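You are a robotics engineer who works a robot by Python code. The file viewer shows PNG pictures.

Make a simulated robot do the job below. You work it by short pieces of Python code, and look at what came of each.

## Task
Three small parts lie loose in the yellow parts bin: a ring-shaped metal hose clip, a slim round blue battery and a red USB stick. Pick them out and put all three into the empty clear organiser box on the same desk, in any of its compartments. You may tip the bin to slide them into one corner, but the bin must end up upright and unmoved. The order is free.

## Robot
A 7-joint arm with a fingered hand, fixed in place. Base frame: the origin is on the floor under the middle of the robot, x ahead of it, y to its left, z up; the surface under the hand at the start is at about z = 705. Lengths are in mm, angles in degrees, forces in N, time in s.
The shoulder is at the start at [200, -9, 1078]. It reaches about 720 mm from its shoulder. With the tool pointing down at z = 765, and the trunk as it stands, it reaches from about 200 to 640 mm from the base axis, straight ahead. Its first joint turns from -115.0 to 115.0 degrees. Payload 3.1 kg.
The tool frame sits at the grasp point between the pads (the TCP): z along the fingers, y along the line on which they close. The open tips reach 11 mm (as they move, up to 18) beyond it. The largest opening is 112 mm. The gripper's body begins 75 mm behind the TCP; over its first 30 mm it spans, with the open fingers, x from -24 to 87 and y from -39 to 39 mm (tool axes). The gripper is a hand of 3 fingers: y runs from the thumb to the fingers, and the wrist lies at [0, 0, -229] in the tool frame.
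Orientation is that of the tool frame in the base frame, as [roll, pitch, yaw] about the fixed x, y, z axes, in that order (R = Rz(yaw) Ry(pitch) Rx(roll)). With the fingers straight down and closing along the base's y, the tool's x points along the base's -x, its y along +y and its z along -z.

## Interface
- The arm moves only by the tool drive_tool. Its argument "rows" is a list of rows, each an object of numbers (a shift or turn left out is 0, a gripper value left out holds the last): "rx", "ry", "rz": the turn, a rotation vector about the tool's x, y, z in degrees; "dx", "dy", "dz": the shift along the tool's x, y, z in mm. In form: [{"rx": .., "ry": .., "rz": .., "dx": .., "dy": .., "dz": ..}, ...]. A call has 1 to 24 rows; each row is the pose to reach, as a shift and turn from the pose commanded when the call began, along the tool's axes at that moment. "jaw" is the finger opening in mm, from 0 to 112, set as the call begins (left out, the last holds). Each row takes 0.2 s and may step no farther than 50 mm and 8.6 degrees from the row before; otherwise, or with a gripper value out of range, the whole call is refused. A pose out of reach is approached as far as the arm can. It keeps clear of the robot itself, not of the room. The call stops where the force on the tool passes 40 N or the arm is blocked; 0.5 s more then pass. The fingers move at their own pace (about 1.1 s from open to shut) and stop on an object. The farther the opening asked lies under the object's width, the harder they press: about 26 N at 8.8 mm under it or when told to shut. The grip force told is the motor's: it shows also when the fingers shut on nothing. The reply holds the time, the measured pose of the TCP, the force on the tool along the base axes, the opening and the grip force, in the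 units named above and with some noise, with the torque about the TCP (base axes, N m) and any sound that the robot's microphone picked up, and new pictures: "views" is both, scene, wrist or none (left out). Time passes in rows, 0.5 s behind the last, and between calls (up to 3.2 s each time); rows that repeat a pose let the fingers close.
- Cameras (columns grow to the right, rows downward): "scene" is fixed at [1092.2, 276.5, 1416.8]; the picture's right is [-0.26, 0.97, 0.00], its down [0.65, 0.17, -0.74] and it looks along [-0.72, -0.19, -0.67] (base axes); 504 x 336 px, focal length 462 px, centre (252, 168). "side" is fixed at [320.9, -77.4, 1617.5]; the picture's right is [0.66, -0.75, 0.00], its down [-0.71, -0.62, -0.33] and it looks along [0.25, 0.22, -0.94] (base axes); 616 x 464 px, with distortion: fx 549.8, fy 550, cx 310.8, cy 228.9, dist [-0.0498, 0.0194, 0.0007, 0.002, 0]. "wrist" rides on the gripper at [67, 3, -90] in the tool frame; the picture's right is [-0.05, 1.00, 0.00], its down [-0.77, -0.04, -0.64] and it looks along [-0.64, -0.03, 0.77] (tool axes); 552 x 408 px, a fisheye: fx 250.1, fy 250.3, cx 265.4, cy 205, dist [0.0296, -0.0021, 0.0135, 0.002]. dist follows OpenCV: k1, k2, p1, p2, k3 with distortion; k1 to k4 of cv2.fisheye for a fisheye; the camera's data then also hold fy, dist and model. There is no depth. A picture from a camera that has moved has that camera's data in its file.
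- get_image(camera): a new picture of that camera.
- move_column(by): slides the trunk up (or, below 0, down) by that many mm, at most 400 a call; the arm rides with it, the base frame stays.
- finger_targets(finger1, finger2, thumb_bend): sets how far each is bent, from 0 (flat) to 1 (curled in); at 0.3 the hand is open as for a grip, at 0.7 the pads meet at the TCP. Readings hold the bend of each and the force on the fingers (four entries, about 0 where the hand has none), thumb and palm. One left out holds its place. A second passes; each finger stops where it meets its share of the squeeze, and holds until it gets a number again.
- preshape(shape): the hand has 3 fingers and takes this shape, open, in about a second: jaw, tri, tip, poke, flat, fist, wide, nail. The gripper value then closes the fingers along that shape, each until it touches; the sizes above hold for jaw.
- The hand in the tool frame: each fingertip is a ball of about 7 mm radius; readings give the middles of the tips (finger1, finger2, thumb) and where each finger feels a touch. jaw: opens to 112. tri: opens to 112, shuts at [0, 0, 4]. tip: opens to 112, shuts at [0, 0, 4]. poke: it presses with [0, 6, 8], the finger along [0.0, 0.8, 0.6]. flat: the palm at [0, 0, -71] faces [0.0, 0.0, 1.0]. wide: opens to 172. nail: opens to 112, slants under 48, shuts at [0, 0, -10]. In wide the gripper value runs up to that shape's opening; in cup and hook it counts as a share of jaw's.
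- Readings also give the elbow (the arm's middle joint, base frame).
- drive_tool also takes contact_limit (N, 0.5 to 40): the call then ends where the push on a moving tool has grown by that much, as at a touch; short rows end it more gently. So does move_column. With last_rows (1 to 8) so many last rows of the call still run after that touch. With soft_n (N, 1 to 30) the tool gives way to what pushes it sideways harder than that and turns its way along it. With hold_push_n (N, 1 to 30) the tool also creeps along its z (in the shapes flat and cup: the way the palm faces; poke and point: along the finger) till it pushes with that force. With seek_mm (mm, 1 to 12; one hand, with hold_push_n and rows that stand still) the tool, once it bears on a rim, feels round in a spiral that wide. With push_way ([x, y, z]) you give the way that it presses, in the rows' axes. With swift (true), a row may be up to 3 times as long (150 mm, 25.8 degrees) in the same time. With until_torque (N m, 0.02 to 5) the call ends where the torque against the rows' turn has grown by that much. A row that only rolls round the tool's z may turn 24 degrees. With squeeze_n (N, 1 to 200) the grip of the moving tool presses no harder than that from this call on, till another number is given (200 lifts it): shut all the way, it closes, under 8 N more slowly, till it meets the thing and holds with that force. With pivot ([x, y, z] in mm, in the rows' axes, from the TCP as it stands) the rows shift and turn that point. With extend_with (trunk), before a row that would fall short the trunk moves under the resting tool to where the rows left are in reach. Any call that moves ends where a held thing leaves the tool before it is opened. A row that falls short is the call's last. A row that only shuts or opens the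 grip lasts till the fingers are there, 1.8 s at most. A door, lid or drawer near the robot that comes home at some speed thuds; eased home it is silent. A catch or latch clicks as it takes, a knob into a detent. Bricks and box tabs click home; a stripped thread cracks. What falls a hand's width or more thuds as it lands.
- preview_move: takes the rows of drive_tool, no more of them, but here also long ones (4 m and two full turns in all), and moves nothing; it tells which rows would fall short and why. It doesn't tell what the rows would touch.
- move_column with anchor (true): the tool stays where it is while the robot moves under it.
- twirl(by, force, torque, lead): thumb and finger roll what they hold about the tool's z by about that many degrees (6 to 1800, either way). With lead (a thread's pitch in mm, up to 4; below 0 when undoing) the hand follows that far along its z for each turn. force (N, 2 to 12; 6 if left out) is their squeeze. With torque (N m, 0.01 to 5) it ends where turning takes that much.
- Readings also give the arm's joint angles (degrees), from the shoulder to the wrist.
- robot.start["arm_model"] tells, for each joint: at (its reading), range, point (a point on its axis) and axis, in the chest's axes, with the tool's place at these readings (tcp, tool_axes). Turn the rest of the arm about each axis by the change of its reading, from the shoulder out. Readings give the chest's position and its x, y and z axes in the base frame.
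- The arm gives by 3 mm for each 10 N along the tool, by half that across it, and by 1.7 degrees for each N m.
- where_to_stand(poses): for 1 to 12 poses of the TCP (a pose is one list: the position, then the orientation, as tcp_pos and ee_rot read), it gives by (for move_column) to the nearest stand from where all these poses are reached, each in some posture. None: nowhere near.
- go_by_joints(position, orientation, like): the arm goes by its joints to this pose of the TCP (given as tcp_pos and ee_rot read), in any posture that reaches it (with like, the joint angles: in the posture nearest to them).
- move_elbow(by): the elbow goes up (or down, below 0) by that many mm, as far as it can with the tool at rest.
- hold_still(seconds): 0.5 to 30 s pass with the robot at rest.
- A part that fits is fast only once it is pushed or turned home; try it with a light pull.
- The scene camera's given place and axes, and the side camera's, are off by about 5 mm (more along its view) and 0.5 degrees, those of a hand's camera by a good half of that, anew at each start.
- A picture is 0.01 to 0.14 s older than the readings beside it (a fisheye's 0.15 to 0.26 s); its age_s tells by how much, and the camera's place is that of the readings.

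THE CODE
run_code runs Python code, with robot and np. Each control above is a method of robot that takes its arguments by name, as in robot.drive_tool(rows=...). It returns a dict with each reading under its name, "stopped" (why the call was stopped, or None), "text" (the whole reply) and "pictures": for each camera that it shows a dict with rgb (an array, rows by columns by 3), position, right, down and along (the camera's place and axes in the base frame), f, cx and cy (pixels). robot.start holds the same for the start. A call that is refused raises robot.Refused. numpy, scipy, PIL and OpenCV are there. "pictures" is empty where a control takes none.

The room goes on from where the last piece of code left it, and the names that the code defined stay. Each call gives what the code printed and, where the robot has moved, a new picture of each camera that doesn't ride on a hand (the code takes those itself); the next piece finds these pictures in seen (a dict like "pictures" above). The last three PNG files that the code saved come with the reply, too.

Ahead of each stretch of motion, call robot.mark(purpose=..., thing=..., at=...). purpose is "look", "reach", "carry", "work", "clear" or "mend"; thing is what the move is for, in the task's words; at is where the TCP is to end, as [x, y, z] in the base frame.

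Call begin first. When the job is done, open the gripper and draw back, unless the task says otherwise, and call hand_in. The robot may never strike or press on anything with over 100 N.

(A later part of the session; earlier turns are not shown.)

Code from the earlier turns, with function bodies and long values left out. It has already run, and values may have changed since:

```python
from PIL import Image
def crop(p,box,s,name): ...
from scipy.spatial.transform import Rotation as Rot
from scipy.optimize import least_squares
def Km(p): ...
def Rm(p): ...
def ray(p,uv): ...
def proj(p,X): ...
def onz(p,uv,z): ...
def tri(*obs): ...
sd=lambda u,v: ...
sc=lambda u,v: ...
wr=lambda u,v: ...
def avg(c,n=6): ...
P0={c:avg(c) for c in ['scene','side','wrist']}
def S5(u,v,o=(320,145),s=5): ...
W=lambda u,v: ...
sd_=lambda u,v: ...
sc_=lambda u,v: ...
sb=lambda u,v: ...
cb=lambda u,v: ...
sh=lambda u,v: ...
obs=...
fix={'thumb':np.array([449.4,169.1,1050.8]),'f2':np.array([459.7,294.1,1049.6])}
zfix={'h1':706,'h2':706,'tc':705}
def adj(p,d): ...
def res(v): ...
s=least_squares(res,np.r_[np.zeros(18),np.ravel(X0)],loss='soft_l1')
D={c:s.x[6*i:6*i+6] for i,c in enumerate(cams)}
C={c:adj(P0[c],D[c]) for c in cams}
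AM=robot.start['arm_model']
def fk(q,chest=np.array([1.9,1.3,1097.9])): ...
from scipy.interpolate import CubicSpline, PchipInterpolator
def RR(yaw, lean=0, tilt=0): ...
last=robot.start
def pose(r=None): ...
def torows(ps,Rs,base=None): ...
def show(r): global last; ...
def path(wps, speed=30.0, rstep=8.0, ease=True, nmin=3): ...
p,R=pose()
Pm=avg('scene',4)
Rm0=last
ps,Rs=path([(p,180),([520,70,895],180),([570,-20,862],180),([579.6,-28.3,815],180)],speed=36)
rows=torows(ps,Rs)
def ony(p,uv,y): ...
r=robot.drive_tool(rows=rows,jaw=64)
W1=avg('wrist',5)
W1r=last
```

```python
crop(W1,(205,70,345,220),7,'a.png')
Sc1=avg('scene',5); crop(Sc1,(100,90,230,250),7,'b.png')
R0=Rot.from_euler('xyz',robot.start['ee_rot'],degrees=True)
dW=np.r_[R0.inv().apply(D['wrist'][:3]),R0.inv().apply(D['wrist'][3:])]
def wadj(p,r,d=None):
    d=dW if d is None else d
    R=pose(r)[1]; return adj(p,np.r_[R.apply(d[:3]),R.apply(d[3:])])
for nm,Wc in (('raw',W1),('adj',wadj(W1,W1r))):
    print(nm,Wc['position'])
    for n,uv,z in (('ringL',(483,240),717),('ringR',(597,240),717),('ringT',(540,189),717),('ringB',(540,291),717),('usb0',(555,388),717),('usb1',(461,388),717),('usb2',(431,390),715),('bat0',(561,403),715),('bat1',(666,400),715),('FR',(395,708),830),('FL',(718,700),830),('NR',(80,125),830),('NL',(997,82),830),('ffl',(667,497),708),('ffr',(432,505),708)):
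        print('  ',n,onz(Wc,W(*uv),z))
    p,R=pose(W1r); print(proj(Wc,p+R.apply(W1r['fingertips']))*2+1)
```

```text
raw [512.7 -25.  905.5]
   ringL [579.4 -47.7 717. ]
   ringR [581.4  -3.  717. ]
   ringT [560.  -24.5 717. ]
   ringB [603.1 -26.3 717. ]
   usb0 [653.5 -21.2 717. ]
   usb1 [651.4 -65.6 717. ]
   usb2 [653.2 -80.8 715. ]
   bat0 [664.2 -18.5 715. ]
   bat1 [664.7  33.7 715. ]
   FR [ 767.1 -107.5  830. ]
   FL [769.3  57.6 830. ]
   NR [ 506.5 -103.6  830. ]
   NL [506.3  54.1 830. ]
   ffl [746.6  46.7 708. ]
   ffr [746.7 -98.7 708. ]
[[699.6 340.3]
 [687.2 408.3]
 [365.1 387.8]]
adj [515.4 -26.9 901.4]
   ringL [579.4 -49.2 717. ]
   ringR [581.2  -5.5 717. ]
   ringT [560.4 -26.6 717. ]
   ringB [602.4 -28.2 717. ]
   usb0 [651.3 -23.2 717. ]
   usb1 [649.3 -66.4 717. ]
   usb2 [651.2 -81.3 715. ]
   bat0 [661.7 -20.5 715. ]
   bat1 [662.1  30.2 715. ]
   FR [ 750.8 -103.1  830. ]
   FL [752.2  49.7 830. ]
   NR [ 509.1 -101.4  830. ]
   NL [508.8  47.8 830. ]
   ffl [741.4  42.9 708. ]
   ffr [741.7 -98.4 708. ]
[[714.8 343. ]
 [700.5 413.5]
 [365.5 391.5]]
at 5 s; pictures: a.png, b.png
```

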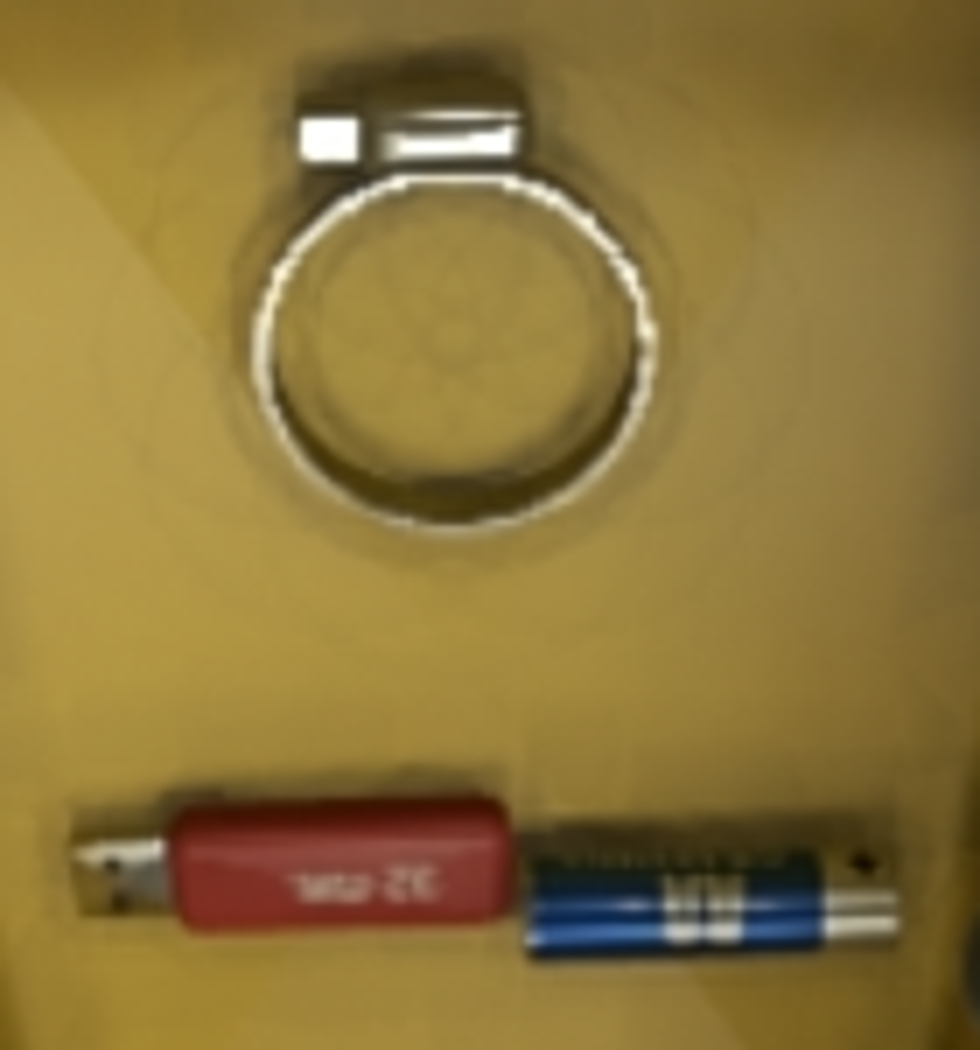

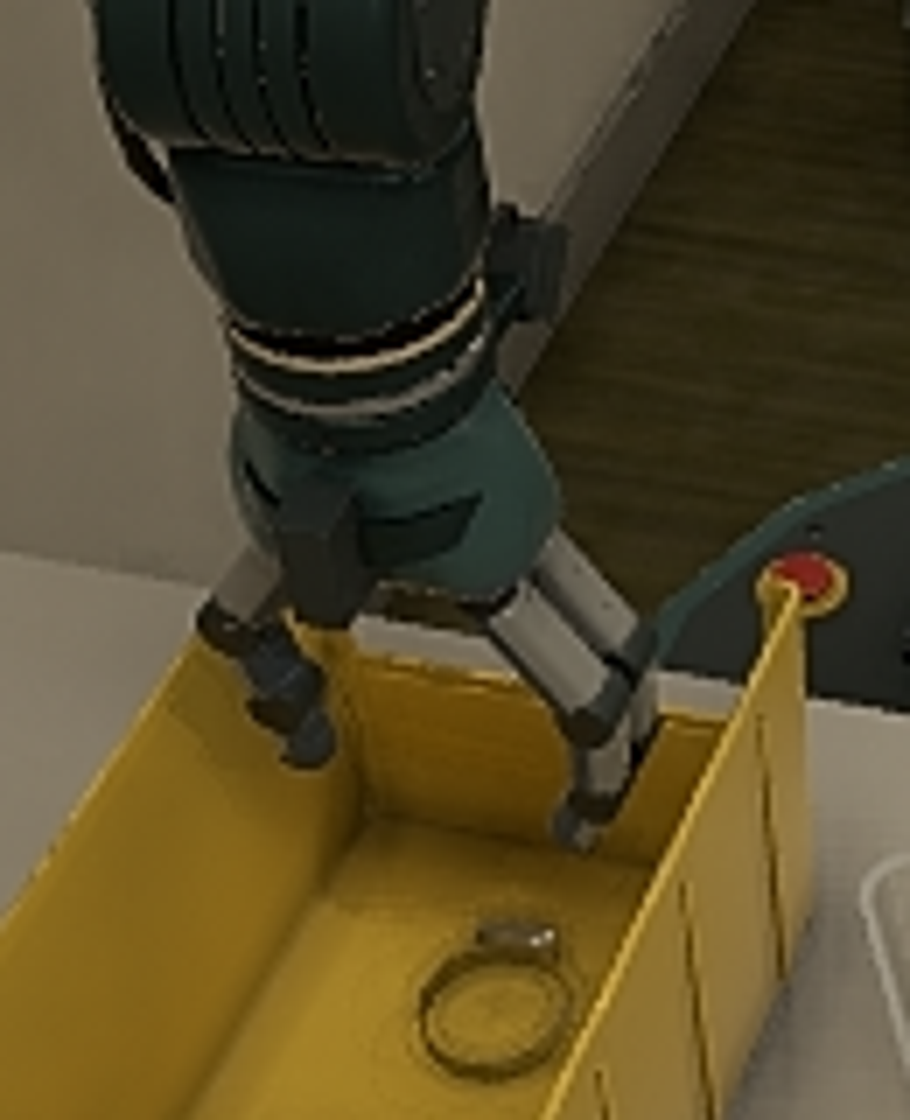

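```python
def onx(p,uv,x):
    d=ray(p,uv); return p['position']+d*(x-p['position'][0])/d[0]
pm,Rm_=pose(Rm0)
for uv,x in (((270,720),8),((672,800),18),((215,808),7),((702,900),17),((590,660),18)):
    print(Rm_.inv().apply(onx(C['scene'],S5(*uv,(260,0),7),pm[0]+x)-pm))
def gcrop(p,box,s,name,g=.55,pts=None):
    im=Image.fromarray((255*(p['rgb']/255.)**g).astype(np.uint8)).crop(box); im=im.resize((im.width*s,im.height*s),Image.BICUBIC)
    if pts is not None:
        from PIL import ImageDraw
        d=ImageDraw.Draw(im)
        for u,v in pts:
            x=(u+.5-box[0])*s;y=(v+.5-box[1])*s; d.ellipse((x-2,y-2,x+2,y+2),fill=(0,255,0))
    im.save(name)
gcrop(W1,(150,140,410,250),5,'a.png')
gcrop(P0['wrist'],(100,140,460,250),4,'b.png')
```

```text
[ -8.1 -47.7 -41.4]
[-17.9  47.5 -42. ]
[ -7.1 -59.8 -12.9]
[-16.9  58.3 -14.5]
[-18.   24.5 -76.2]
at 5 s; pictures: a.png, b.png
```

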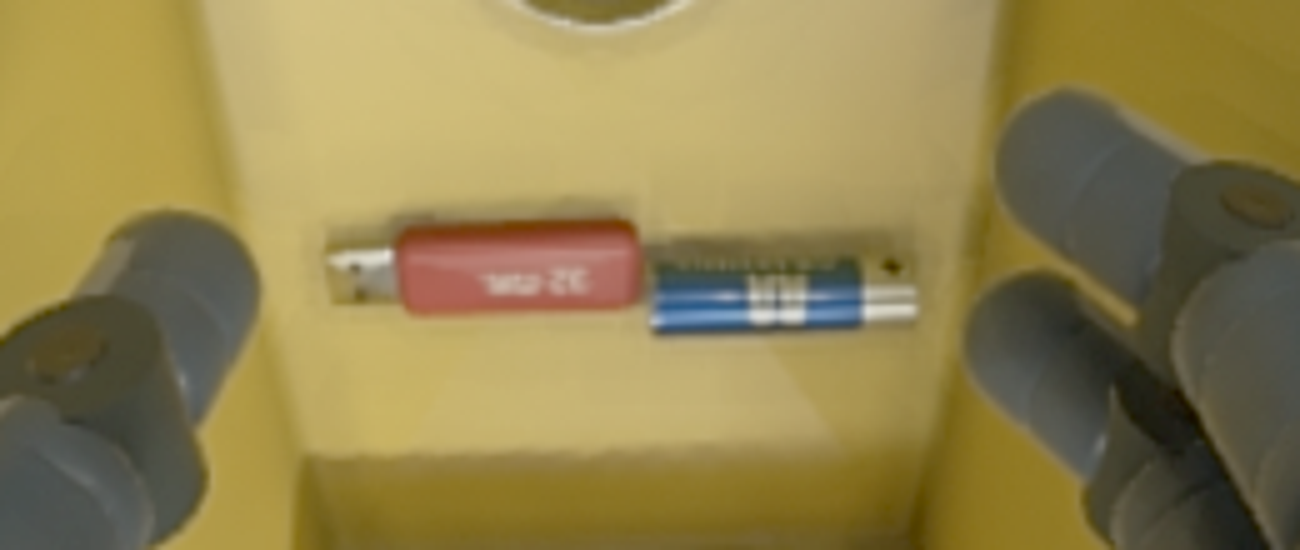

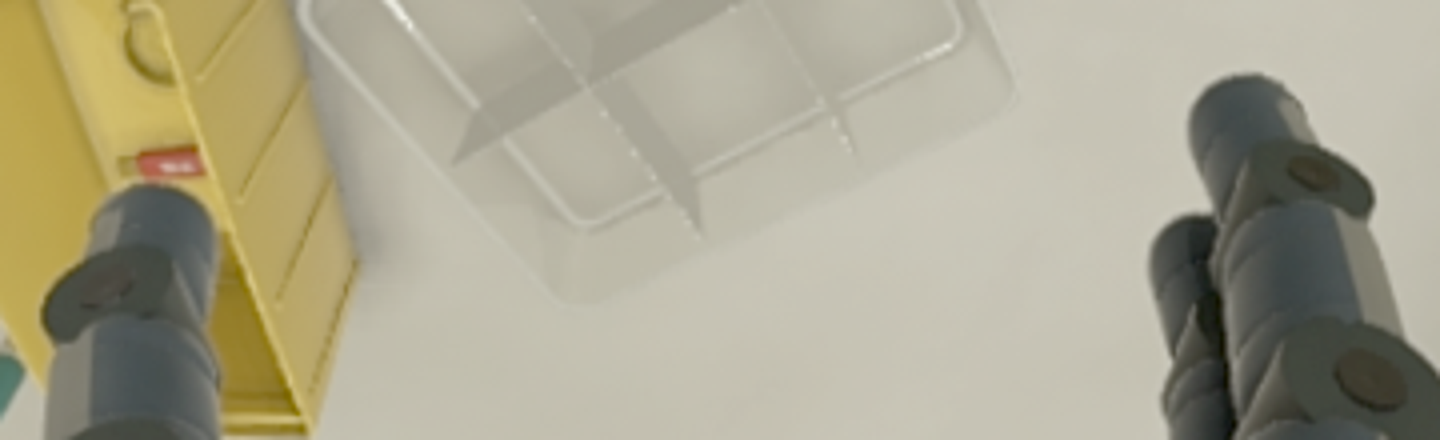

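```python
w7=lambda u,v:S5(u,v,(205,70),7)
obs2={k:dict(v) for k,v in obs.items()}
obs2['FL']['w1']=W(720,699); obs2['FR']['w1']=W(393,708)
obs2['NL']['w1']=W(990,82); obs2['NR']['w1']=W(84,125)
obs2['ring']['w1']=w7(454,352); obs2['usb']['w1']=w7(375,885)
obs2['dot']['w1']=W(1022,243)
names2=list(obs2); RW={'wrist':(P0['wrist'],robot.start),'w1':(W1,W1r)}
tipobs=[('w1',2,S5(183,287,(150,140),5)),('w1',0,S5(1070,162,(150,140),5)),('w1',1,S5(1033,337,(150,140),5)),
        ('wrist',2,S5(155,246,(100,140),4)),('wrist',0,S5(1247,133,(100,140),4)),('wrist',1,S5(1200,266,(100,140),4))]
def cams2(v):
    C={'side':adj(P0['side'],v[:6]),'scene':adj(P0['scene'],v[6:12])}
    for k,(p,r) in RW.items(): C[k]=wadj(p,r,v[12:18])
    return C
def res2(v):
    r=[];C=cams2(v)
    for i in range(3):
        d=v[6*i:6*i+6];s=.6 if i==2 else 1
        r+=list(d[:3]/(5*s))+list(d[3:]/(.5*s))
    for j,n in enumerate(names2):
        X=v[18+3*j:21+3*j]
        for c,uv in obs2[n].items(): r+=list((proj(C[c],X)[0]-uv)/(1.2 if c=='w1' else .6))
        if n in fix: r+=list((X-fix[n])/1.5)
        if n in zfix: r.append((X[2]-zfix[n])/2)
    for c,i,uv in tipobs:
        p,R=pose(RW[c][1]); r+=list((proj(C[c],p+R.apply(RW[c][1]['fingertips'][i]))[0]-uv)/1.)
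    return np.array(r)
s2=least_squares(res2,np.r_[s.x[:12],dW,s.x[18:]],loss='soft_l1')
C=cams2(s2.x); dW=s2.x[12:18]; D['side']=s2.x[:6]; D['scene']=s2.x[6:12]
print(s2.cost,np.round(s2.x[:18].reshape(3,6),2).tolist()); print(res2(s2.x)[-12:])
G={n:s2.x[18+3*j:21+3*j] for j,n in enumerate(names2)}
for n in names2: print(n,G[n],[ (c,np.round(proj(C[c],G[n])[0]-uv,1)) for c,uv in obs2[n].items()])
for n,uv,z in (('ringL',(252,350),717),('ringR',(657,345),717),('ringT',(455,172),717),('ringB',(455,535),717),('usb00',(510,812),717),('usb01',(512,920),717),('usb10',(172,822),717),('usb11',(180,935),717),('usb2',(75,878),714),('bat0',(527,900),715.3),('bat1',(898,886),715.3),('batN',(700,838),715.3),('batF',(700,955),715.3)):
    print('  ',n,onz(C['w1'],w7(*uv),z))
for n,uv,z in (('ffl',(667,497),708),('ffr',(432,505),708),('ml',(705,290),708),('mr',(383,300),708),('nl',(720,75),708),('nr',(346,90),708),('rimL',(945,300),830),('rimR',(137,300),830),('rimL',(895,420),830),('rimR',(205,440),830),('lip',(540,55),771),('lipo',(540,35),771)):
    print('  ',n,onz(C['w1'],W(*uv),z))
```

```text
51.514585657149716 [[-1.29, 3.5, -0.68, -0.17, 0.13, -0.37], [-1.71, 1.14, -0.86, -0.46, -0.8, 0.02], [-3.07, -4.36, 7.24, 0.13, 0.29, -0.15]]
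[-0.8  1.2  1.2  2.   0.4  2.6  0.6 -6.  -1.9 -4.8 -1.1 -3.8]
FL [738.7  42.8 830. ] [('side', array([-0.3, -0.6])), ('scene', array([-0.1, -0.3])), ('wrist', array([0., 0.])), ('w1', array([-1.4, -0.7]))]
FR [ 738.6 -101.7  830.8] [('side', array([0.3, 0. ])), ('scene', array([ 0.1, -0.1])), ('w1', array([ 0.5, -0.3]))]
NL [509.7  40.9 829.7] [('side', array([0.7, 1.1])), ('scene', array([-0.4,  0.1])), ('wrist', array([ 1.5, -0.1])), ('w1', array([0.6, 0. ]))]
NR [ 510.3 -102.   828. ] [('side', array([ 0.1, -0. ])), ('scene', array([1.7, 0.1])), ('wrist', array([-1.1, -1. ])), ('w1', array([0.1, 0.6]))]
ring [580.3 -29.9 715.9] [('side', array([ 0.1, -0.2])), ('scene', array([-0.2, -0. ])), ('w1', array([ 0.2, -0.5]))]
usb [649.  -44.3 719.4] [('side', array([ 0.2, -0.3])), ('scene', array([ 0.2, -0.3])), ('wrist', array([0.6, 0.2])), ('w1', array([-1.7, -0.8]))]
lip [510.8 -92.4 770.5] [('side', array([-0.2, -0. ])), ('scene', array([-0.3,  0. ]))]
h1 [971.7 278.3 705.9] [('side', array([0. , 0.2])), ('wrist', array([0.2, 0.3]))]
h2 [1089.7  279.   706.6] [('side', array([ 0. , -0.3])), ('wrist', array([-0.2, -1. ]))]
glue [ 753.7 -189.6  800. ] [('side', array([-0.5,  0.2])), ('scene', array([-0.2,  0.2])), ('wrist', array([-0.2,  0.5]))]
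x1 [554.3 260.  754.9] [('side', array([-0.2,  1.2])), ('scene', array([-0.5, -0. ])), ('wrist', array([1.3, 0.8]))]
x2 [597.6 187.7 756.9] [('side', array([-1.7,  0.5])), ('scene', array([0.1, 0.3])), ('wrist', array([-0.3,  1.7]))]
dot [568.9 220.4 708.5] [('side', array([ 0.8, -0.1])), ('scene', array([0.2, 0.1])), ('wrist', array([-0.1, -0.3])), ('w1', array([ 0.7, -0.2]))]
tc [ 434.2 -327.9  703.9] [('scene', array([ 0.1, -0.2])), ('wrist', array([-0. ,  0.2]))]
thumb [ 449.5  167.8 1049.5] [('scene', array([-0. , -0.1])), ('side', array([-0.2, -0.2]))]
f2 [ 459.6  293.4 1049.7] [('scene', array([0.1, 0.1]))]
bNR [546.7  70.5 760.7] [('side', array([-0.4, -0.1])), ('scene', array([-0.2,  0.2])), ('wrist', array([-0.2, -0. ]))]
bFR [720.5 170.4 763.7] [('side', array([0.7, 0.2])), ('scene', array([ 0.6, -0.1]))]
bFL [602.3 377.9 760.9] [('side', array([0.4, 0.2])), ('scene', array([ 0.4, -0.1]))]
bNL [429.6 279.2 762.1] [('side', array([-0.3, -0.9])), ('scene', array([-0.8,  0.2])), ('wrist', array([-0.1, -0.4]))]
   ringL [579.  -51.8 717. ]
   ringR [580.2  -8.2 717. ]
   ringT [560.3 -29.2 717. ]
   ringB [602.4 -30.8 717. ]
   usb00 [641.  -25.3 717. ]
   usb01 [658.2 -25.4 717. ]
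   usb10 [640.6 -68.2 717. ]
   usb11 [658.9 -69.6 717. ]
   usb2 [651.  -83.1 714. ]
   bat0 [656.3 -23.3 715.3]
   bat1 [655.9  26.5 715.3]
   batN [647.2  -0.8 715.3]
   batF [666.7   0.2 715.3]
   ffl [738.4  39.4 708. ]
   ffr [739.2 -99.8 708. ]
   ml [606.4  40.  708. ]
   mr [605.7 -98.5 708. ]
   nl [517.7  37.4 708. ]
   nr [517.2 -97.7 708. ]
   rimL [548.1  44.7 830. ]
   rimR [ 542.1 -102.5  830. ]
   rimL [576.8  44.8 830. ]
   rimR [ 576.1 -102.8  830. ]
   lip [513.4 -27.9 771. ]
   lipo [508.6 -27.7 771. ]
at 5 s; pictures: none, as the robot has not moved
```

```python
def brief(r):
    global last; last=r
    print('t',r['t'],'pos',r['tcp_pos'],'rot',r['ee_rot'],'F',r['force'],'w',r['gripper_width'],'gf',r['grip_force'],'stop',r['stopped'],'\n  ff',r['finger forces'],'tips',r['fingertips'],'q',r['joint angles'])
    for k in r:
        if k not in robot.start and k not in("joints allow a turn about the tool's z of",): print('  ',k,r[k])
robot.mark(purpose='reach',thing='hose clip',at=[580.2,-29.6,720])
p,R=pose()
ps,Rs=path([(p,179.9),([580.2,-29.6,729],179.9)],speed=24)
r=robot.drive_tool(rows=torows(ps,Rs),jaw=60); brief(r)
if r['stopped'] is None and abs(r['force'][2])<3:
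    r=robot.drive_tool(rows=[dict(dz=z) for z in (3,6,8,10,12,14,16)]+[dict(dz=15)],contact_limit=2,last_rows=1,views='wrist'); brief(r)
    crop(r['pictures']['wrist'],(0,0,552,408),2,'a.png')
```

```text
t 6.7 pos [580.6, -29.3, 727.2] rot [-180.0, -0.1, 179.9] F [0.4, -0.1, 0.1] w 59.7 gf 0.1 stop None 
  ff [0.0, 0.0, 0.0, 0.1, 0.0, 0.1] tips [[9.6, 36.4, 3.9], [-10.4, 36.7, 4.6], [0.1, -37.5, 3.2]] q [26.9, -31.9, 53.6, 80.6, -0.1, 45.8, -85.0]
t 8.3 pos [578.6, -29.9, 720.6] rot [-180.0, 0.0, 179.9] F [0.2, 0.1, 0.4] w 60.0 gf 0.0 stop None 
  ff [0.0, 0.0, 0.0, 0.1, 0.0, 0.0] tips [[9.6, 36.8, 4.2], [-10.0, 36.6, 3.9], [0.1, -37.5, 3.2]] q [27.0, -31.9, 54.4, 80.7, -0.1, 44.9, -85.0]
   a touch in row 4; it went on from row 8
at 8 s; pictures: scene, side, a.png
```

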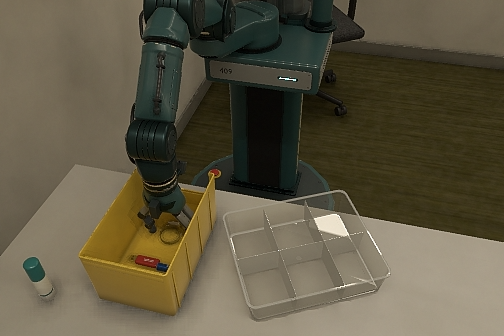

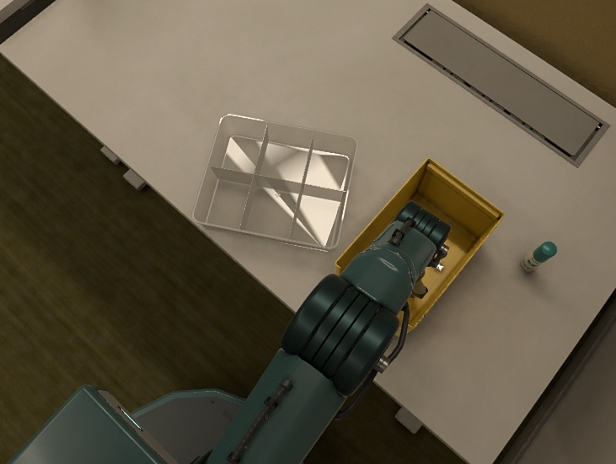

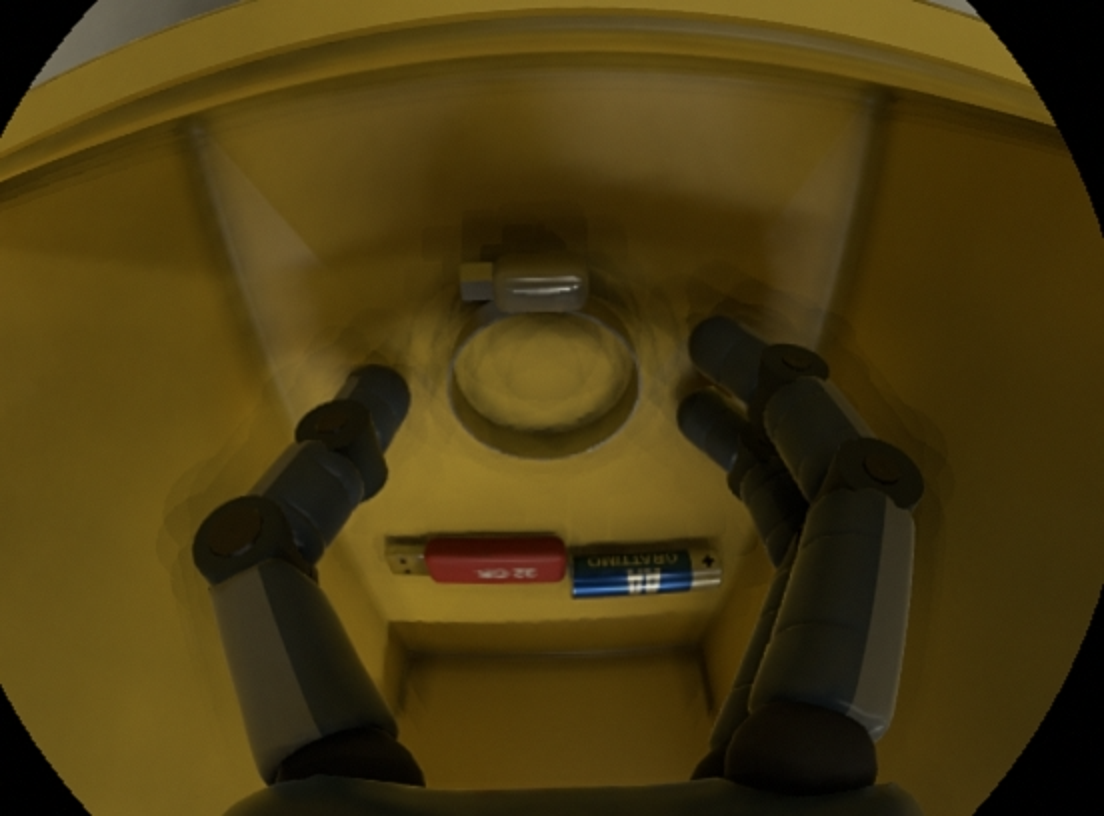

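```python
W2=avg('wrist',6); W2r=last
gcrop(W2,(180,245,380,320),6,'b.png')
print(W2['position'])
r=robot.drive_tool(rows=[dict(dz=0)],jaw=25,squeeze_n=9,views='wrist'); brief(r)
gcrop(r['pictures']['wrist'],(130,90,430,320),3,'a.png',g=.7)
```

```text
[512.7 -26.7 810.9]
t 9.4 pos [578.4, -29.6, 721.0] rot [-180.0, 0.0, 179.9] F [0.5, 0.1, 0.6] w 36.2 gf 8.4 stop None 
  ff [3.4, 3.7, 0.0, 0.0, 6.7, 0.0] tips [[10.3, 24.5, 4.1], [-8.8, 24.8, 4.0], [-0.4, -23.9, 2.8]] q [27.0, -31.9, 54.3, 80.8, -0.1, 44.9, -85.0]
   mean force [0.09, -0.04, 0.06]
   touch [[7.3, 19.4, 4.4], [-7.7, 19.5, 3.8], [-0.9, -19.2, 3.0]]
at 9 s; pictures: scene, side, b.png, a.png
```

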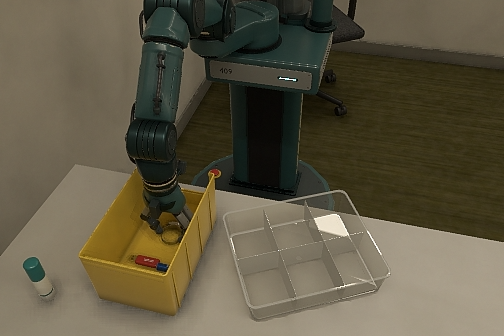

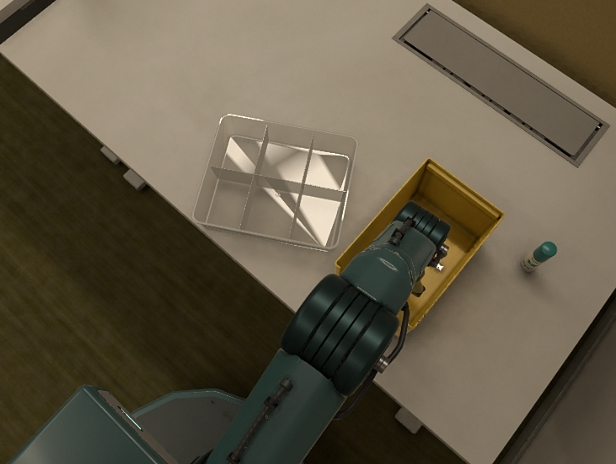

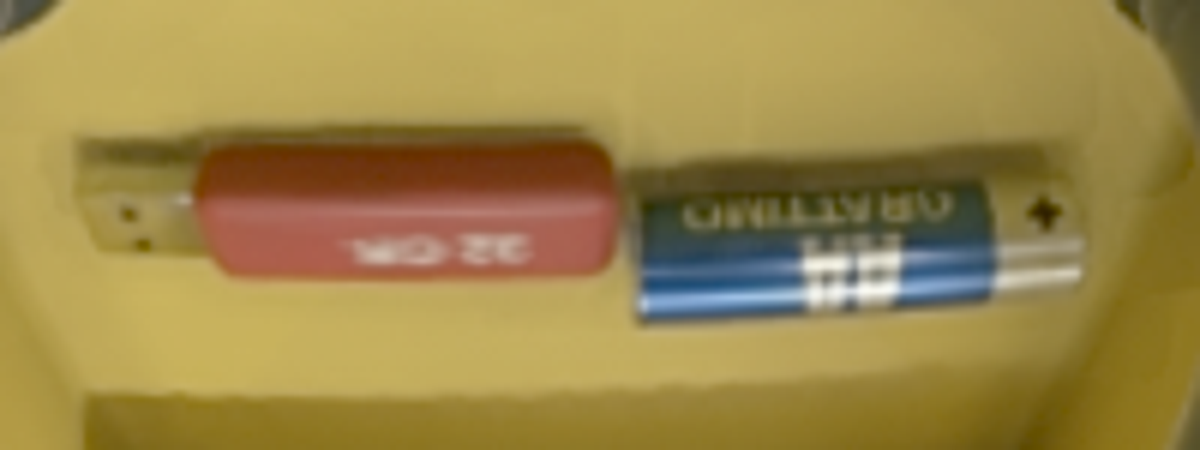

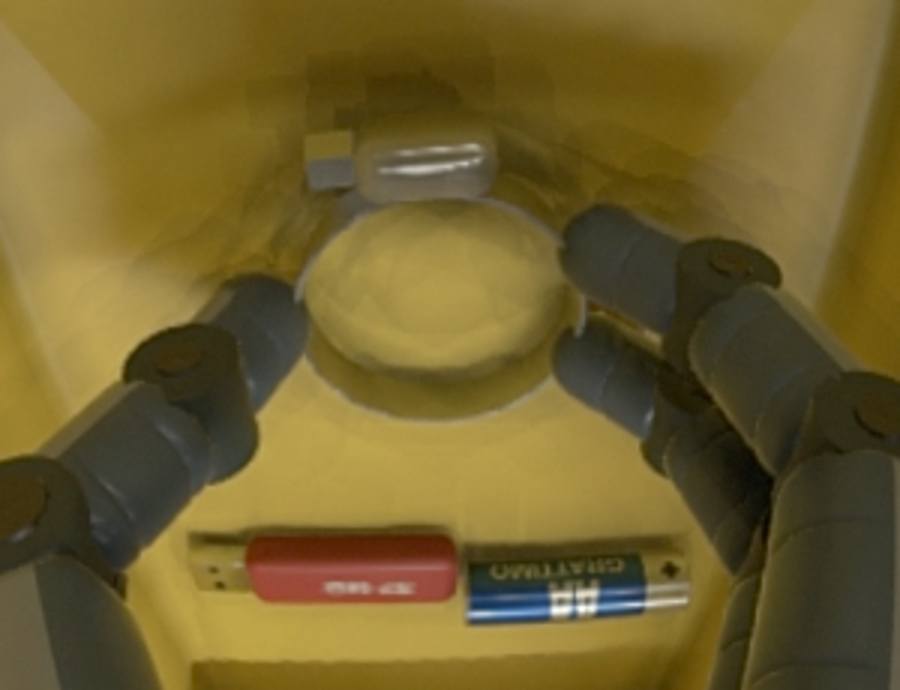

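```python
robot.mark(purpose='carry',thing='hose clip',at=[573,128.5,737])
p,R=pose()
ps,Rs=path([(p,179.9),([579,-29.5,790],179.9),([578,-14,852],168),([576,48,872],142),([574,114,846],123),([573,128.5,790],120),([573,128.5,752],120)],speed=26)
print(len(ps)); print(np.array(ps))
rows=torows(ps,Rs); pv=robot.preview_move(rows=rows)['text']; print(pv)
if pv.startswith('every row'):
    r=robot.drive_tool(rows=rows); brief(r)
    W3=avg('wrist',5); W3r=last; crop(W3,(0,0,552,408),2,'a.png')
    Sc=avg('scene',4); crop(Sc,(200,130,340,300),6,'b.png')
```

```text
17
[[578.6 -29.6 729.9]
 [578.8 -29.6 750.2]
 [579.  -29.5 775.7]
 [579.  -28.9 801.1]
 [578.6 -24.5 826.1]
 [578.1 -15.8 849.5]
 [577.5  -1.3 860.8]
 [576.9  17.  867.6]
 [576.3  37.5 871.4]
 [575.6  60.5 870.7]
 [575.   84.9 863.8]
 [574.3 107.5 852.2]
 [573.6 121.  831.3]
 [573.1 127.1 806.6]
 [573.  128.5 781.2]
 [573.  128.5 760.9]
 [573.  128.5 752. ]]
every row is in reach
fingertips at the last pose, as now bent (base frame): [[590.0, 149.0, 749.0], [601.0, 132.0, 749.0], [553.0, 116.0, 750.0]]
t 13.3 pos [574.7, 129.2, 750.3] rot [179.9, 0.1, 120.5] F [0.2, -0.4, 0.1] w 35.3 gf 8.8 stop None 
  ff [3.6, 4.2, 0.0, 0.0, 7.4, 0.0] tips [[10.3, 24.5, 4.1], [-8.8, 24.8, 4.0], [-0.4, -23.9, 2.8]] q [5.0, -25.5, 50.4, 80.0, -0.1, 49.4, -9.8]
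   touch [[7.9, 20.5, 4.4], [-9.3, 20.4, 3.7], [-0.5, -19.1, 2.3]]
at 13 s; pictures: scene, side, a.png, b.png
```

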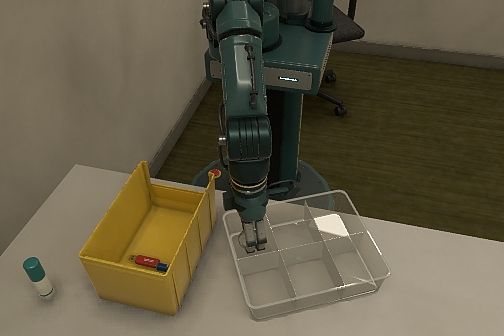

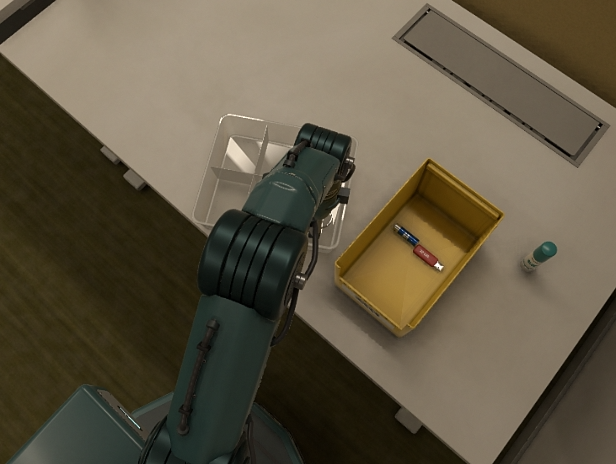

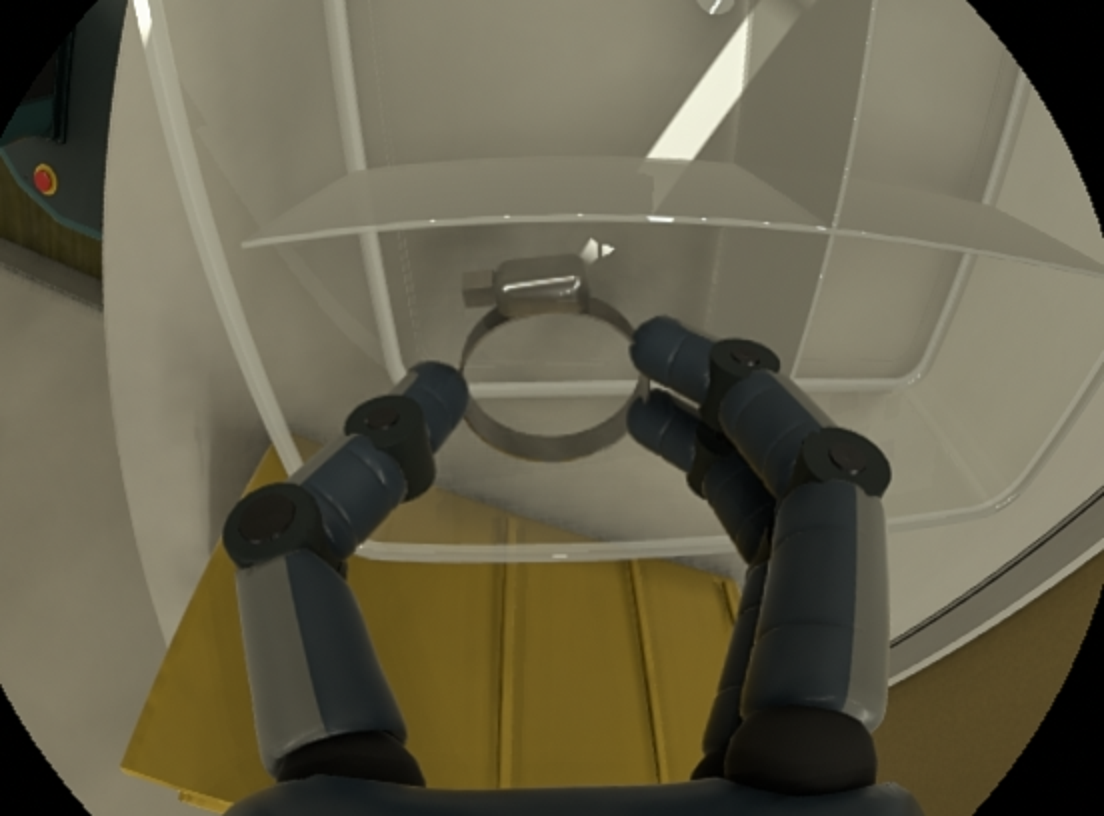

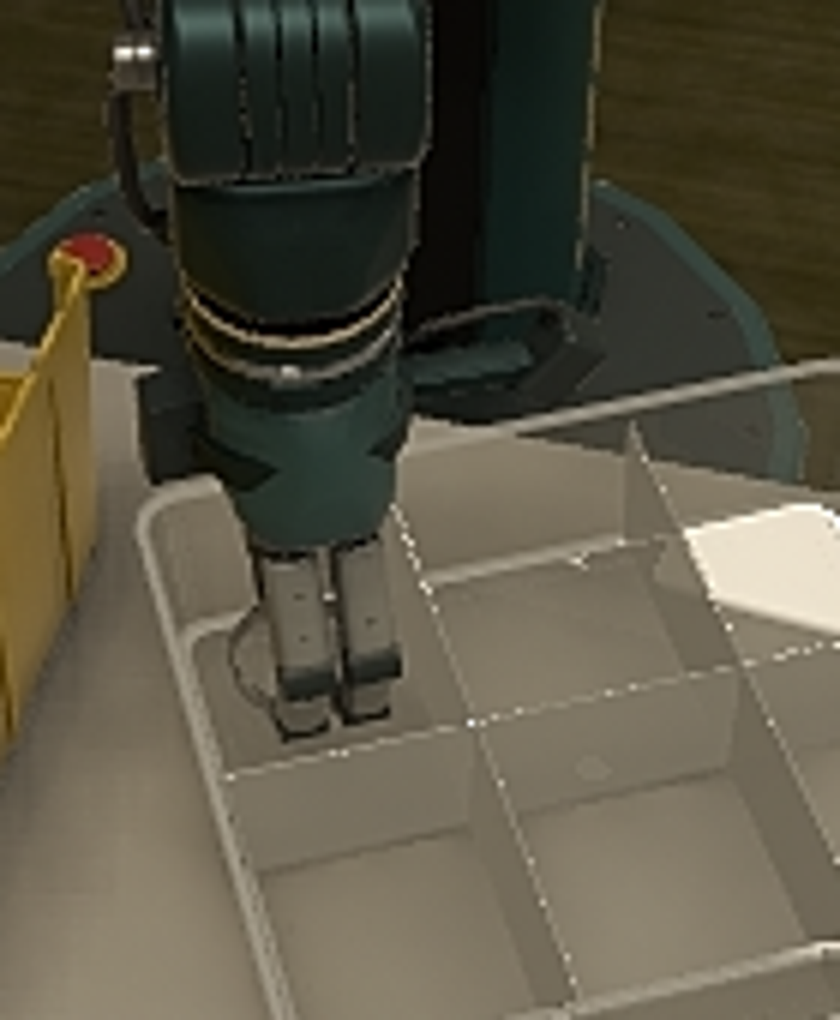

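```python
Wc=wadj(W3,W3r); p,R=pose(W3r)
T=lambda X:R.inv().apply(X-p)
for n,uv,z in (('div end',(245,245),756),('cross',(832,231),756),('ldiv',(793,378),756),('ldiv',(872,20),756),('rim in',(215,240),762),('rim in',(303,465),762),('rim far',(560,543),762),('floor l',(385,300),708),('floor far',(550,380),708),('fl div',(735,160),708),('fl div2',(550,157),708)):
    print(n,T(onz(Wc,W(*uv),z)),onz(Wc,W(*uv),z))
def ontx(Wc,r,uv,x):
    p,R=pose(r); o=R.inv().apply(Wc['position']-p); d=R.inv().apply(ray(Wc,uv)); return o+d*(x-o[0])/d[0]
for n,uv,x in (('th dist',(382,419),8),('th kn',(268,518),9),('f dist',(746,357),18),('f kn',(846,456),19),('th tip',(440,392),0),('f tip',(660,345),10)):
    print(n,ontx(Wc,W3r,W(*uv),x))
print('w1'); 
for n,uv,x in (('th dist',(328,419),8),('th kn',(238,528),9),('f dist',(802,361),18),('f kn',(886,468),19)):
    print(n,ontx(C['w1'],W1r,W(*uv),x))
```

```text
div end [ 40.5 -53.6  -5.9] [508.  136.9 756. ]
cross [38.8 49.5 -5.7] [597.7 187.8 756. ]
ldiv [ 6.9 49.5 -5.6] [613.9 160.3 756. ]
ldiv [75.  50.4 -5.7] [580.1 219.4 756. ]
rim in [ 44.1 -55.1 -11.9] [504.8 139.2 762. ]
rim in [ -7.7 -55.3 -11.8] [530.9  94.5 762. ]
rim far [-36.3   0.4 -11.6] [593.5  98.2 762. ]
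floor l [  3.8 -46.6  42.2] [532.7 108.9 708. ]
floor far [-26.7  -0.5  42.3] [587.9 105.9 708. ]
fl div [40.8 48.3 42.3] [595.7 188.9 708. ]
fl div2 [40.6  1.3 42.2] [555.3 164.8 708. ]
th dist [  8.  -31.7 -15.8]
th kn [  9.  -45.  -40.1]
f dist [ 18.   33.1 -14.4]
f kn [ 19.   39.4 -40.5]
th tip [  0.  -24.8   2.4]
f tip [10.  21.9  2.5]
w1
th dist [  8.  -41.  -13.2]
th kn [  9.  -48.  -40.5]
f dist [ 18.   45.9 -13.4]
f kn [ 19.   47.1 -41.3]
at 13 s; pictures: none, as the robot has not moved
```

```python
rows=[dict(dx=2*f,dy=-2*f,dz=23.5*z) for f,z in ((.4,.2),(.8,.42),(1,.64),(1,.85),(1,1))]
r=robot.drive_tool(rows=rows,contact_limit=2); brief(r)
robot.mark(purpose='clear',thing='hose clip',at=list(r['tcp_pos']))
r=robot.drive_tool(rows=[dict(dz=0)],jaw=45,views='wrist'); brief(r)
crop(avg('wrist',3),(0,0,552,408),2,'a.png')
```

```text
t 15.1 pos [571.2, 130.0, 729.9] rot [-180.0, 0.2, 120.5] F [0.0, 0.5, 0.3] w 35.0 gf 8.7 stop stopped in row 5: the force on the tool changed by as much as was asked; the commanded pose now lies on the row's line, as far along as the tool got 
  ff [3.4, 6.2, 0.1, 0.1, 9.6, 0.0] tips [[10.3, 24.5, 4.1], [-9.5, 24.1, 4.3], [-0.4, -23.9, 2.8]] q [4.9, -25.8, 53.1, 80.8, -0.2, 45.9, -9.5]
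   touch [[7.8, 18.7, 3.7], [-9.6, 20.8, 4.1], [-0.7, -18.6, 2.5]]
   stopped in row 5 the force on the tool changed by as much as was asked; the commanded pose now lies on the row's line, as far along as the tool got
t 17.0 pos [570.6, 129.7, 731.5] rot [-179.7, 0.3, 120.6] F [-0.7, -0.2, 6.0] w 43.6 gf 0.1 stop None 
  ff [5.8, 8.9, 0.0, 0.0, 14.0, 0.0] tips [[10.5, 28.0, 3.7], [-10.2, 27.6, 3.9], [-0.6, -27.8, 2.9]] q [4.8, -25.5, 53.1, 80.2, -0.2, 46.8, -9.6]
   mean force [-0.39, 0.0, 2.22]
   touch [[10.6, 49.8, -26.4], [-9.7, 50.9, -26.0], [0.1, -52.5, -33.3]]
at 17 s; pictures: scene, side, a.png
```

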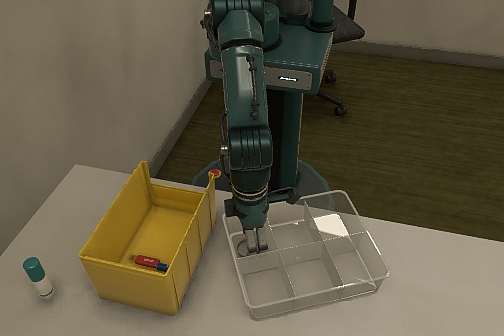

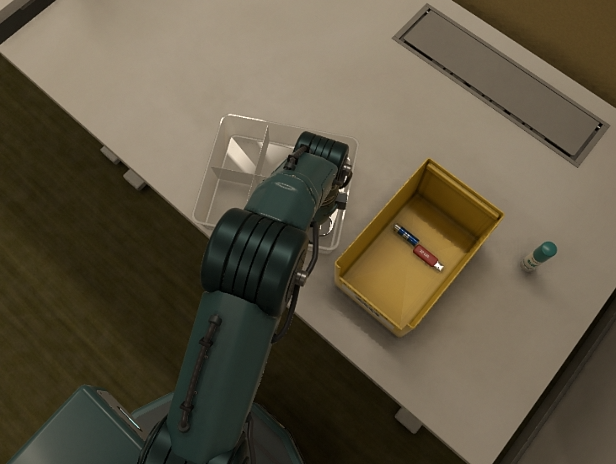

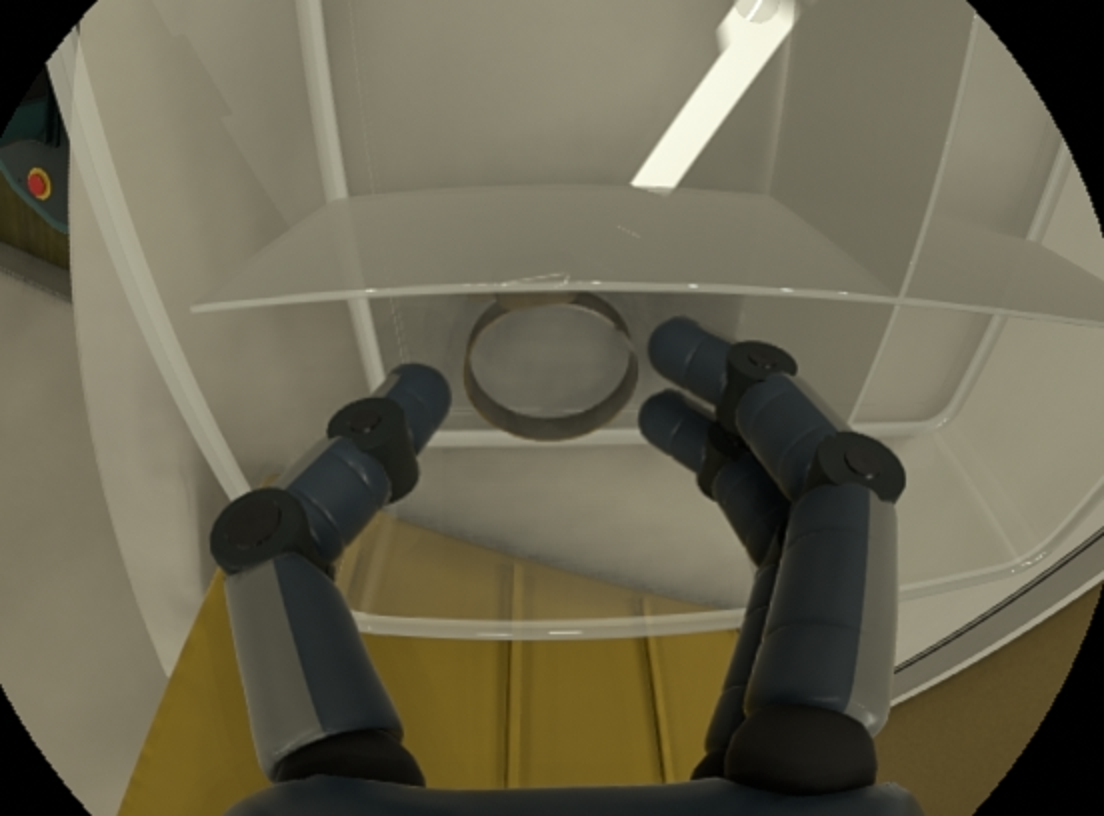

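```python
def onty(cam,r,uv,y):
    p,R=pose(r); o=R.inv().apply(cam['position']-p); d=R.inv().apply(ray(cam,uv)); return o+d*(y-o[1])/d[1]
for n,uv in (('box top',(137,375)),('box mid',(140,412)),('box bot',(148,480)),('box bot in',(205,478)),('cam tip',(604,355)),('cam top',(572,310)),('cam bot',(555,402)),('cam in',(520,385))):
    print(n,[onty(C['scene'],W3r,S5(*uv,(200,130),6),y) for y in (-7,0,7)])
Sc=avg('scene',6); Sd=avg('side',6)
gcrop(Sc,(210,170,310,260),10,'a.png',g=.6); gcrop(Sd,(290,160,370,240),10,'b.png',g=.6)
Wc=wadj(W2,W2r); w6=lambda u,v:S5(u,v,(180,245),6)
for n,uv,z in (('usb nb r',(590,140),708.5),('usb nb l',(225,143),708.5),('usb ft r',(600,275),717),('usb ft l',(235,278),717),('usb nt r',(615,205),717),('usb nt l',(200,208),717),('usb tip',(85,215),715),('bat0',(640,260),715.3),('bat1',(1080,232),715.3)):
    print(n,onz(Wc,w6(*uv),z))
print(tri((Wc,w6(437,250)),(C['w1'],w7(365,887)),(C['side'],sd_(523,545)),(C['scene'],sc_(503,660))))
print(tri((Wc,w6(640,260)),(C['w1'],w7(527,900))),tri((Wc,w6(1080,232)),(C['w1'],w7(898,886))))
```

```text
box top [array([ -43.6,   -7. , -121.1]), array([ -44.9,    0. , -128.3]), array([ -46.1,    7. , -135.5])]
box mid [array([ -43.6,   -7. , -106.4]), array([ -44.8,    0. , -113.8]), array([ -46. ,    7. , -121.2])]
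box bot [array([-42.8,  -7. , -78.1]), array([-44. ,   0. , -85.9]), array([-45.2,   7. , -93.7])]
box bot in [array([-26.2,  -7. , -73.9]), array([-27.6,   0. , -81.7]), array([-29.1,   7. , -89.6])]
cam tip [array([ 94.3,  -7. , -90.1]), array([ 91.3,   0. , -97.7]), array([  88.3,    7. , -105.3])]
cam top [array([  83.3,   -7. , -111.4]), array([  80.4,    0. , -118.8]), array([  77.5,    7. , -126.1])]
cam bot [array([ 80. ,  -7. , -74.5]), array([ 77.2,   0. , -82.3]), array([ 74.3,   7. , -90.2])]
cam in [array([ 68.7,  -7. , -84.9]), array([ 66. ,   0. , -92.6]), array([  63.3,    7. , -100.3])]
usb nb r [644.1 -29.4 708.5]
usb nb l [643.8 -68.3 708.5]
usb ft r [657.5 -28.7 717. ]
usb ft l [657.6 -68.8 717. ]
usb nt r [643.9 -27.1 717. ]
usb nt l [643.8 -69.9 717. ]
usb tip [648.6 -84.1 715. ]
bat0 [657.4 -24.3 715.3]
bat1 [657.6  25.6 715.3]
(array([649.2, -44.7, 719.1]), [1.0, 1.2, 0.7, 0.1])
(array([655.4, -23.8, 716.5]), [0.5, 0.5]) (array([655.1,  25.4, 716.7]), [0.7, 0.7])
at 17 s; pictures: a.png, b.png
```

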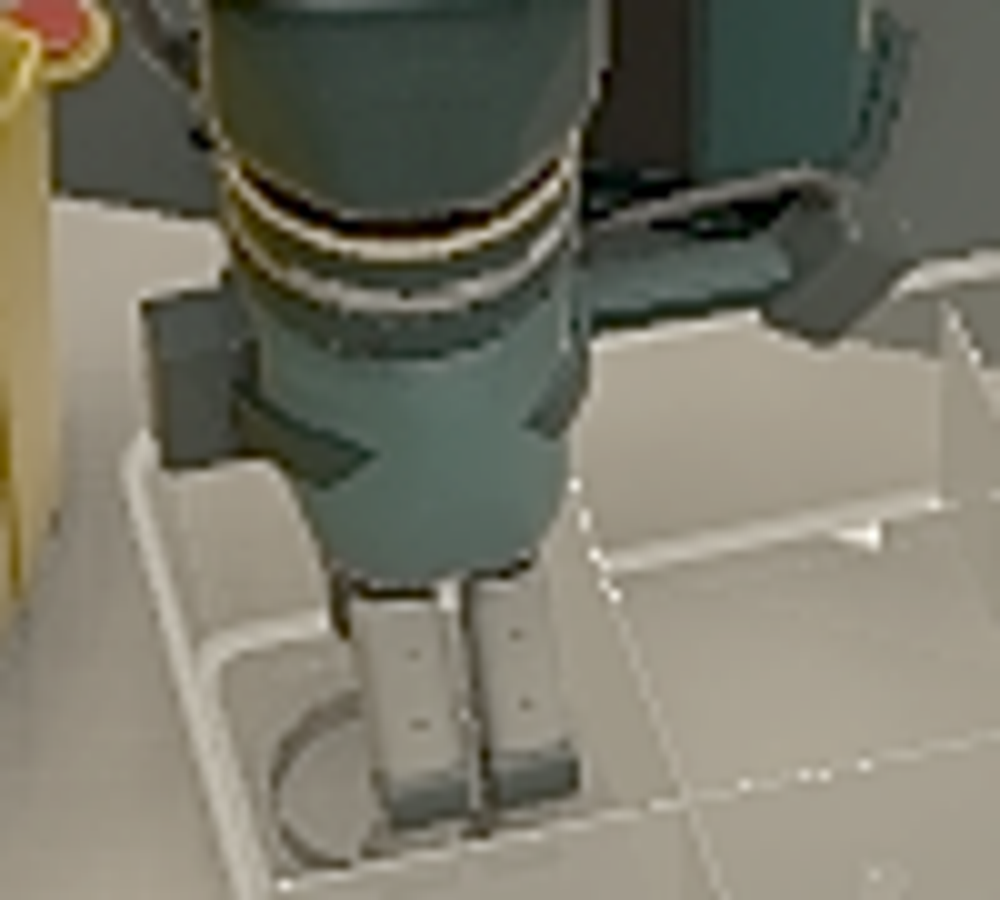

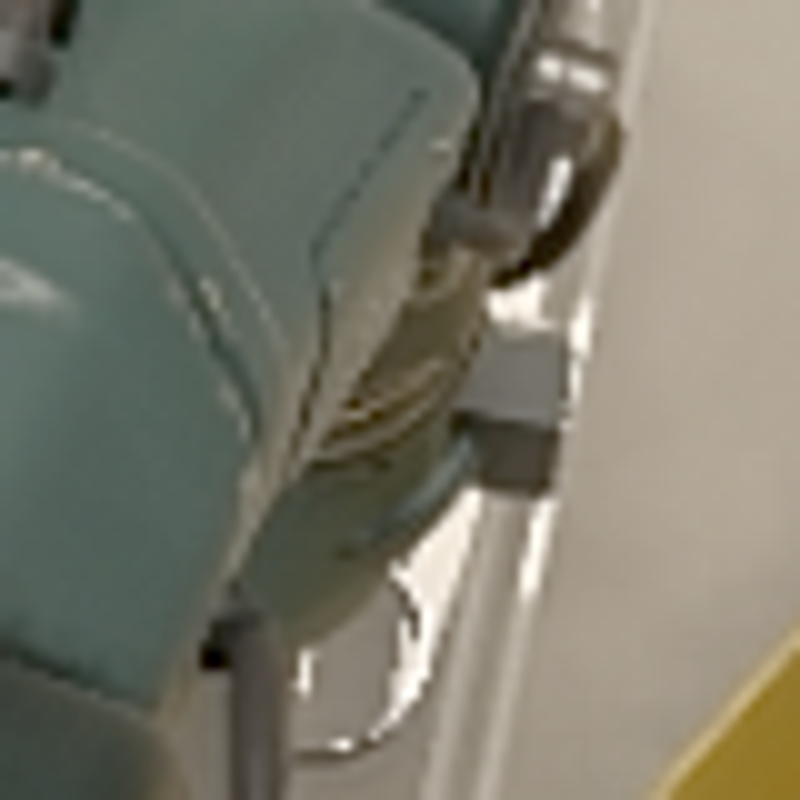

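```python
robot.mark(purpose='reach',thing='USB stick',at=[649.3,-51.5,720])
p,R=np.array([571,129.8,730.]),RR(120.5)
ps,Rs=path([(p,120.5),([572,129,790],120.5),([580,112,848],116),([602,45,868],103),([632,-30,850],92),([646,-50,805],90),([649.3,-51.5,766],90)],speed=28)
print(len(ps)); print(np.array(ps))
rows=torows(ps,Rs,(p,R)); pv=robot.preview_move(rows=rows)['text']; print(pv)
if pv.startswith('every row'):
    r=robot.drive_tool(rows=rows,jaw=32); brief(r)
    W4=avg('wrist',6); W4r=last; crop(W4,(0,0,552,408),2,'a.png')
    Sc=avg('scene',4); gcrop(Sc,(60,130,240,310),5,'b.png',g=.7)
    Sd=avg('side',4); gcrop(Sd,(340,140,520,320),5,'c.png',g=.7)
```

```text
16
[[571.  129.8 739.1]
 [571.3 129.6 759.9]
 [571.9 129.1 785.8]
 [573.5 126.3 811.6]
 [576.9 119.  836.2]
 [583.4 102.7 854.4]
 [590.8  79.4 863. ]
 [598.5  55.  867.5]
 [607.2  30.6 867.3]
 [616.1   6.5 863.4]
 [625.5 -16.8 856.6]
 [635.7 -36.2 843.5]
 [642.9 -46.8 821. ]
 [647.2 -50.6 795.8]
 [649.1 -51.4 775.1]
 [649.3 -51.5 766. ]]
every row is in reach
fingertips at the last pose, as now bent (base frame): [[677.0, -43.0, 762.0], [676.0, -63.0, 762.0], [621.0, -53.0, 763.0]]
t 20.8 pos [648.4, -54.0, 766.1] rot [179.9, -0.2, 89.8] F [0.3, -0.1, 0.9] w 32.6 gf 0.1 stop None 
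  ff [0.0, 0.1, 0.1, 0.1, 0.1, 0.1] tips [[10.2, 23.1, 3.0], [-10.6, 22.9, 4.5], [0.0, -23.7, 2.4]] q [9.4, -5.5, 64.1, 48.4, 0.1, 67.4, -3.8]
at 21 s; pictures: scene, side, a.png, b.png, c.png
```

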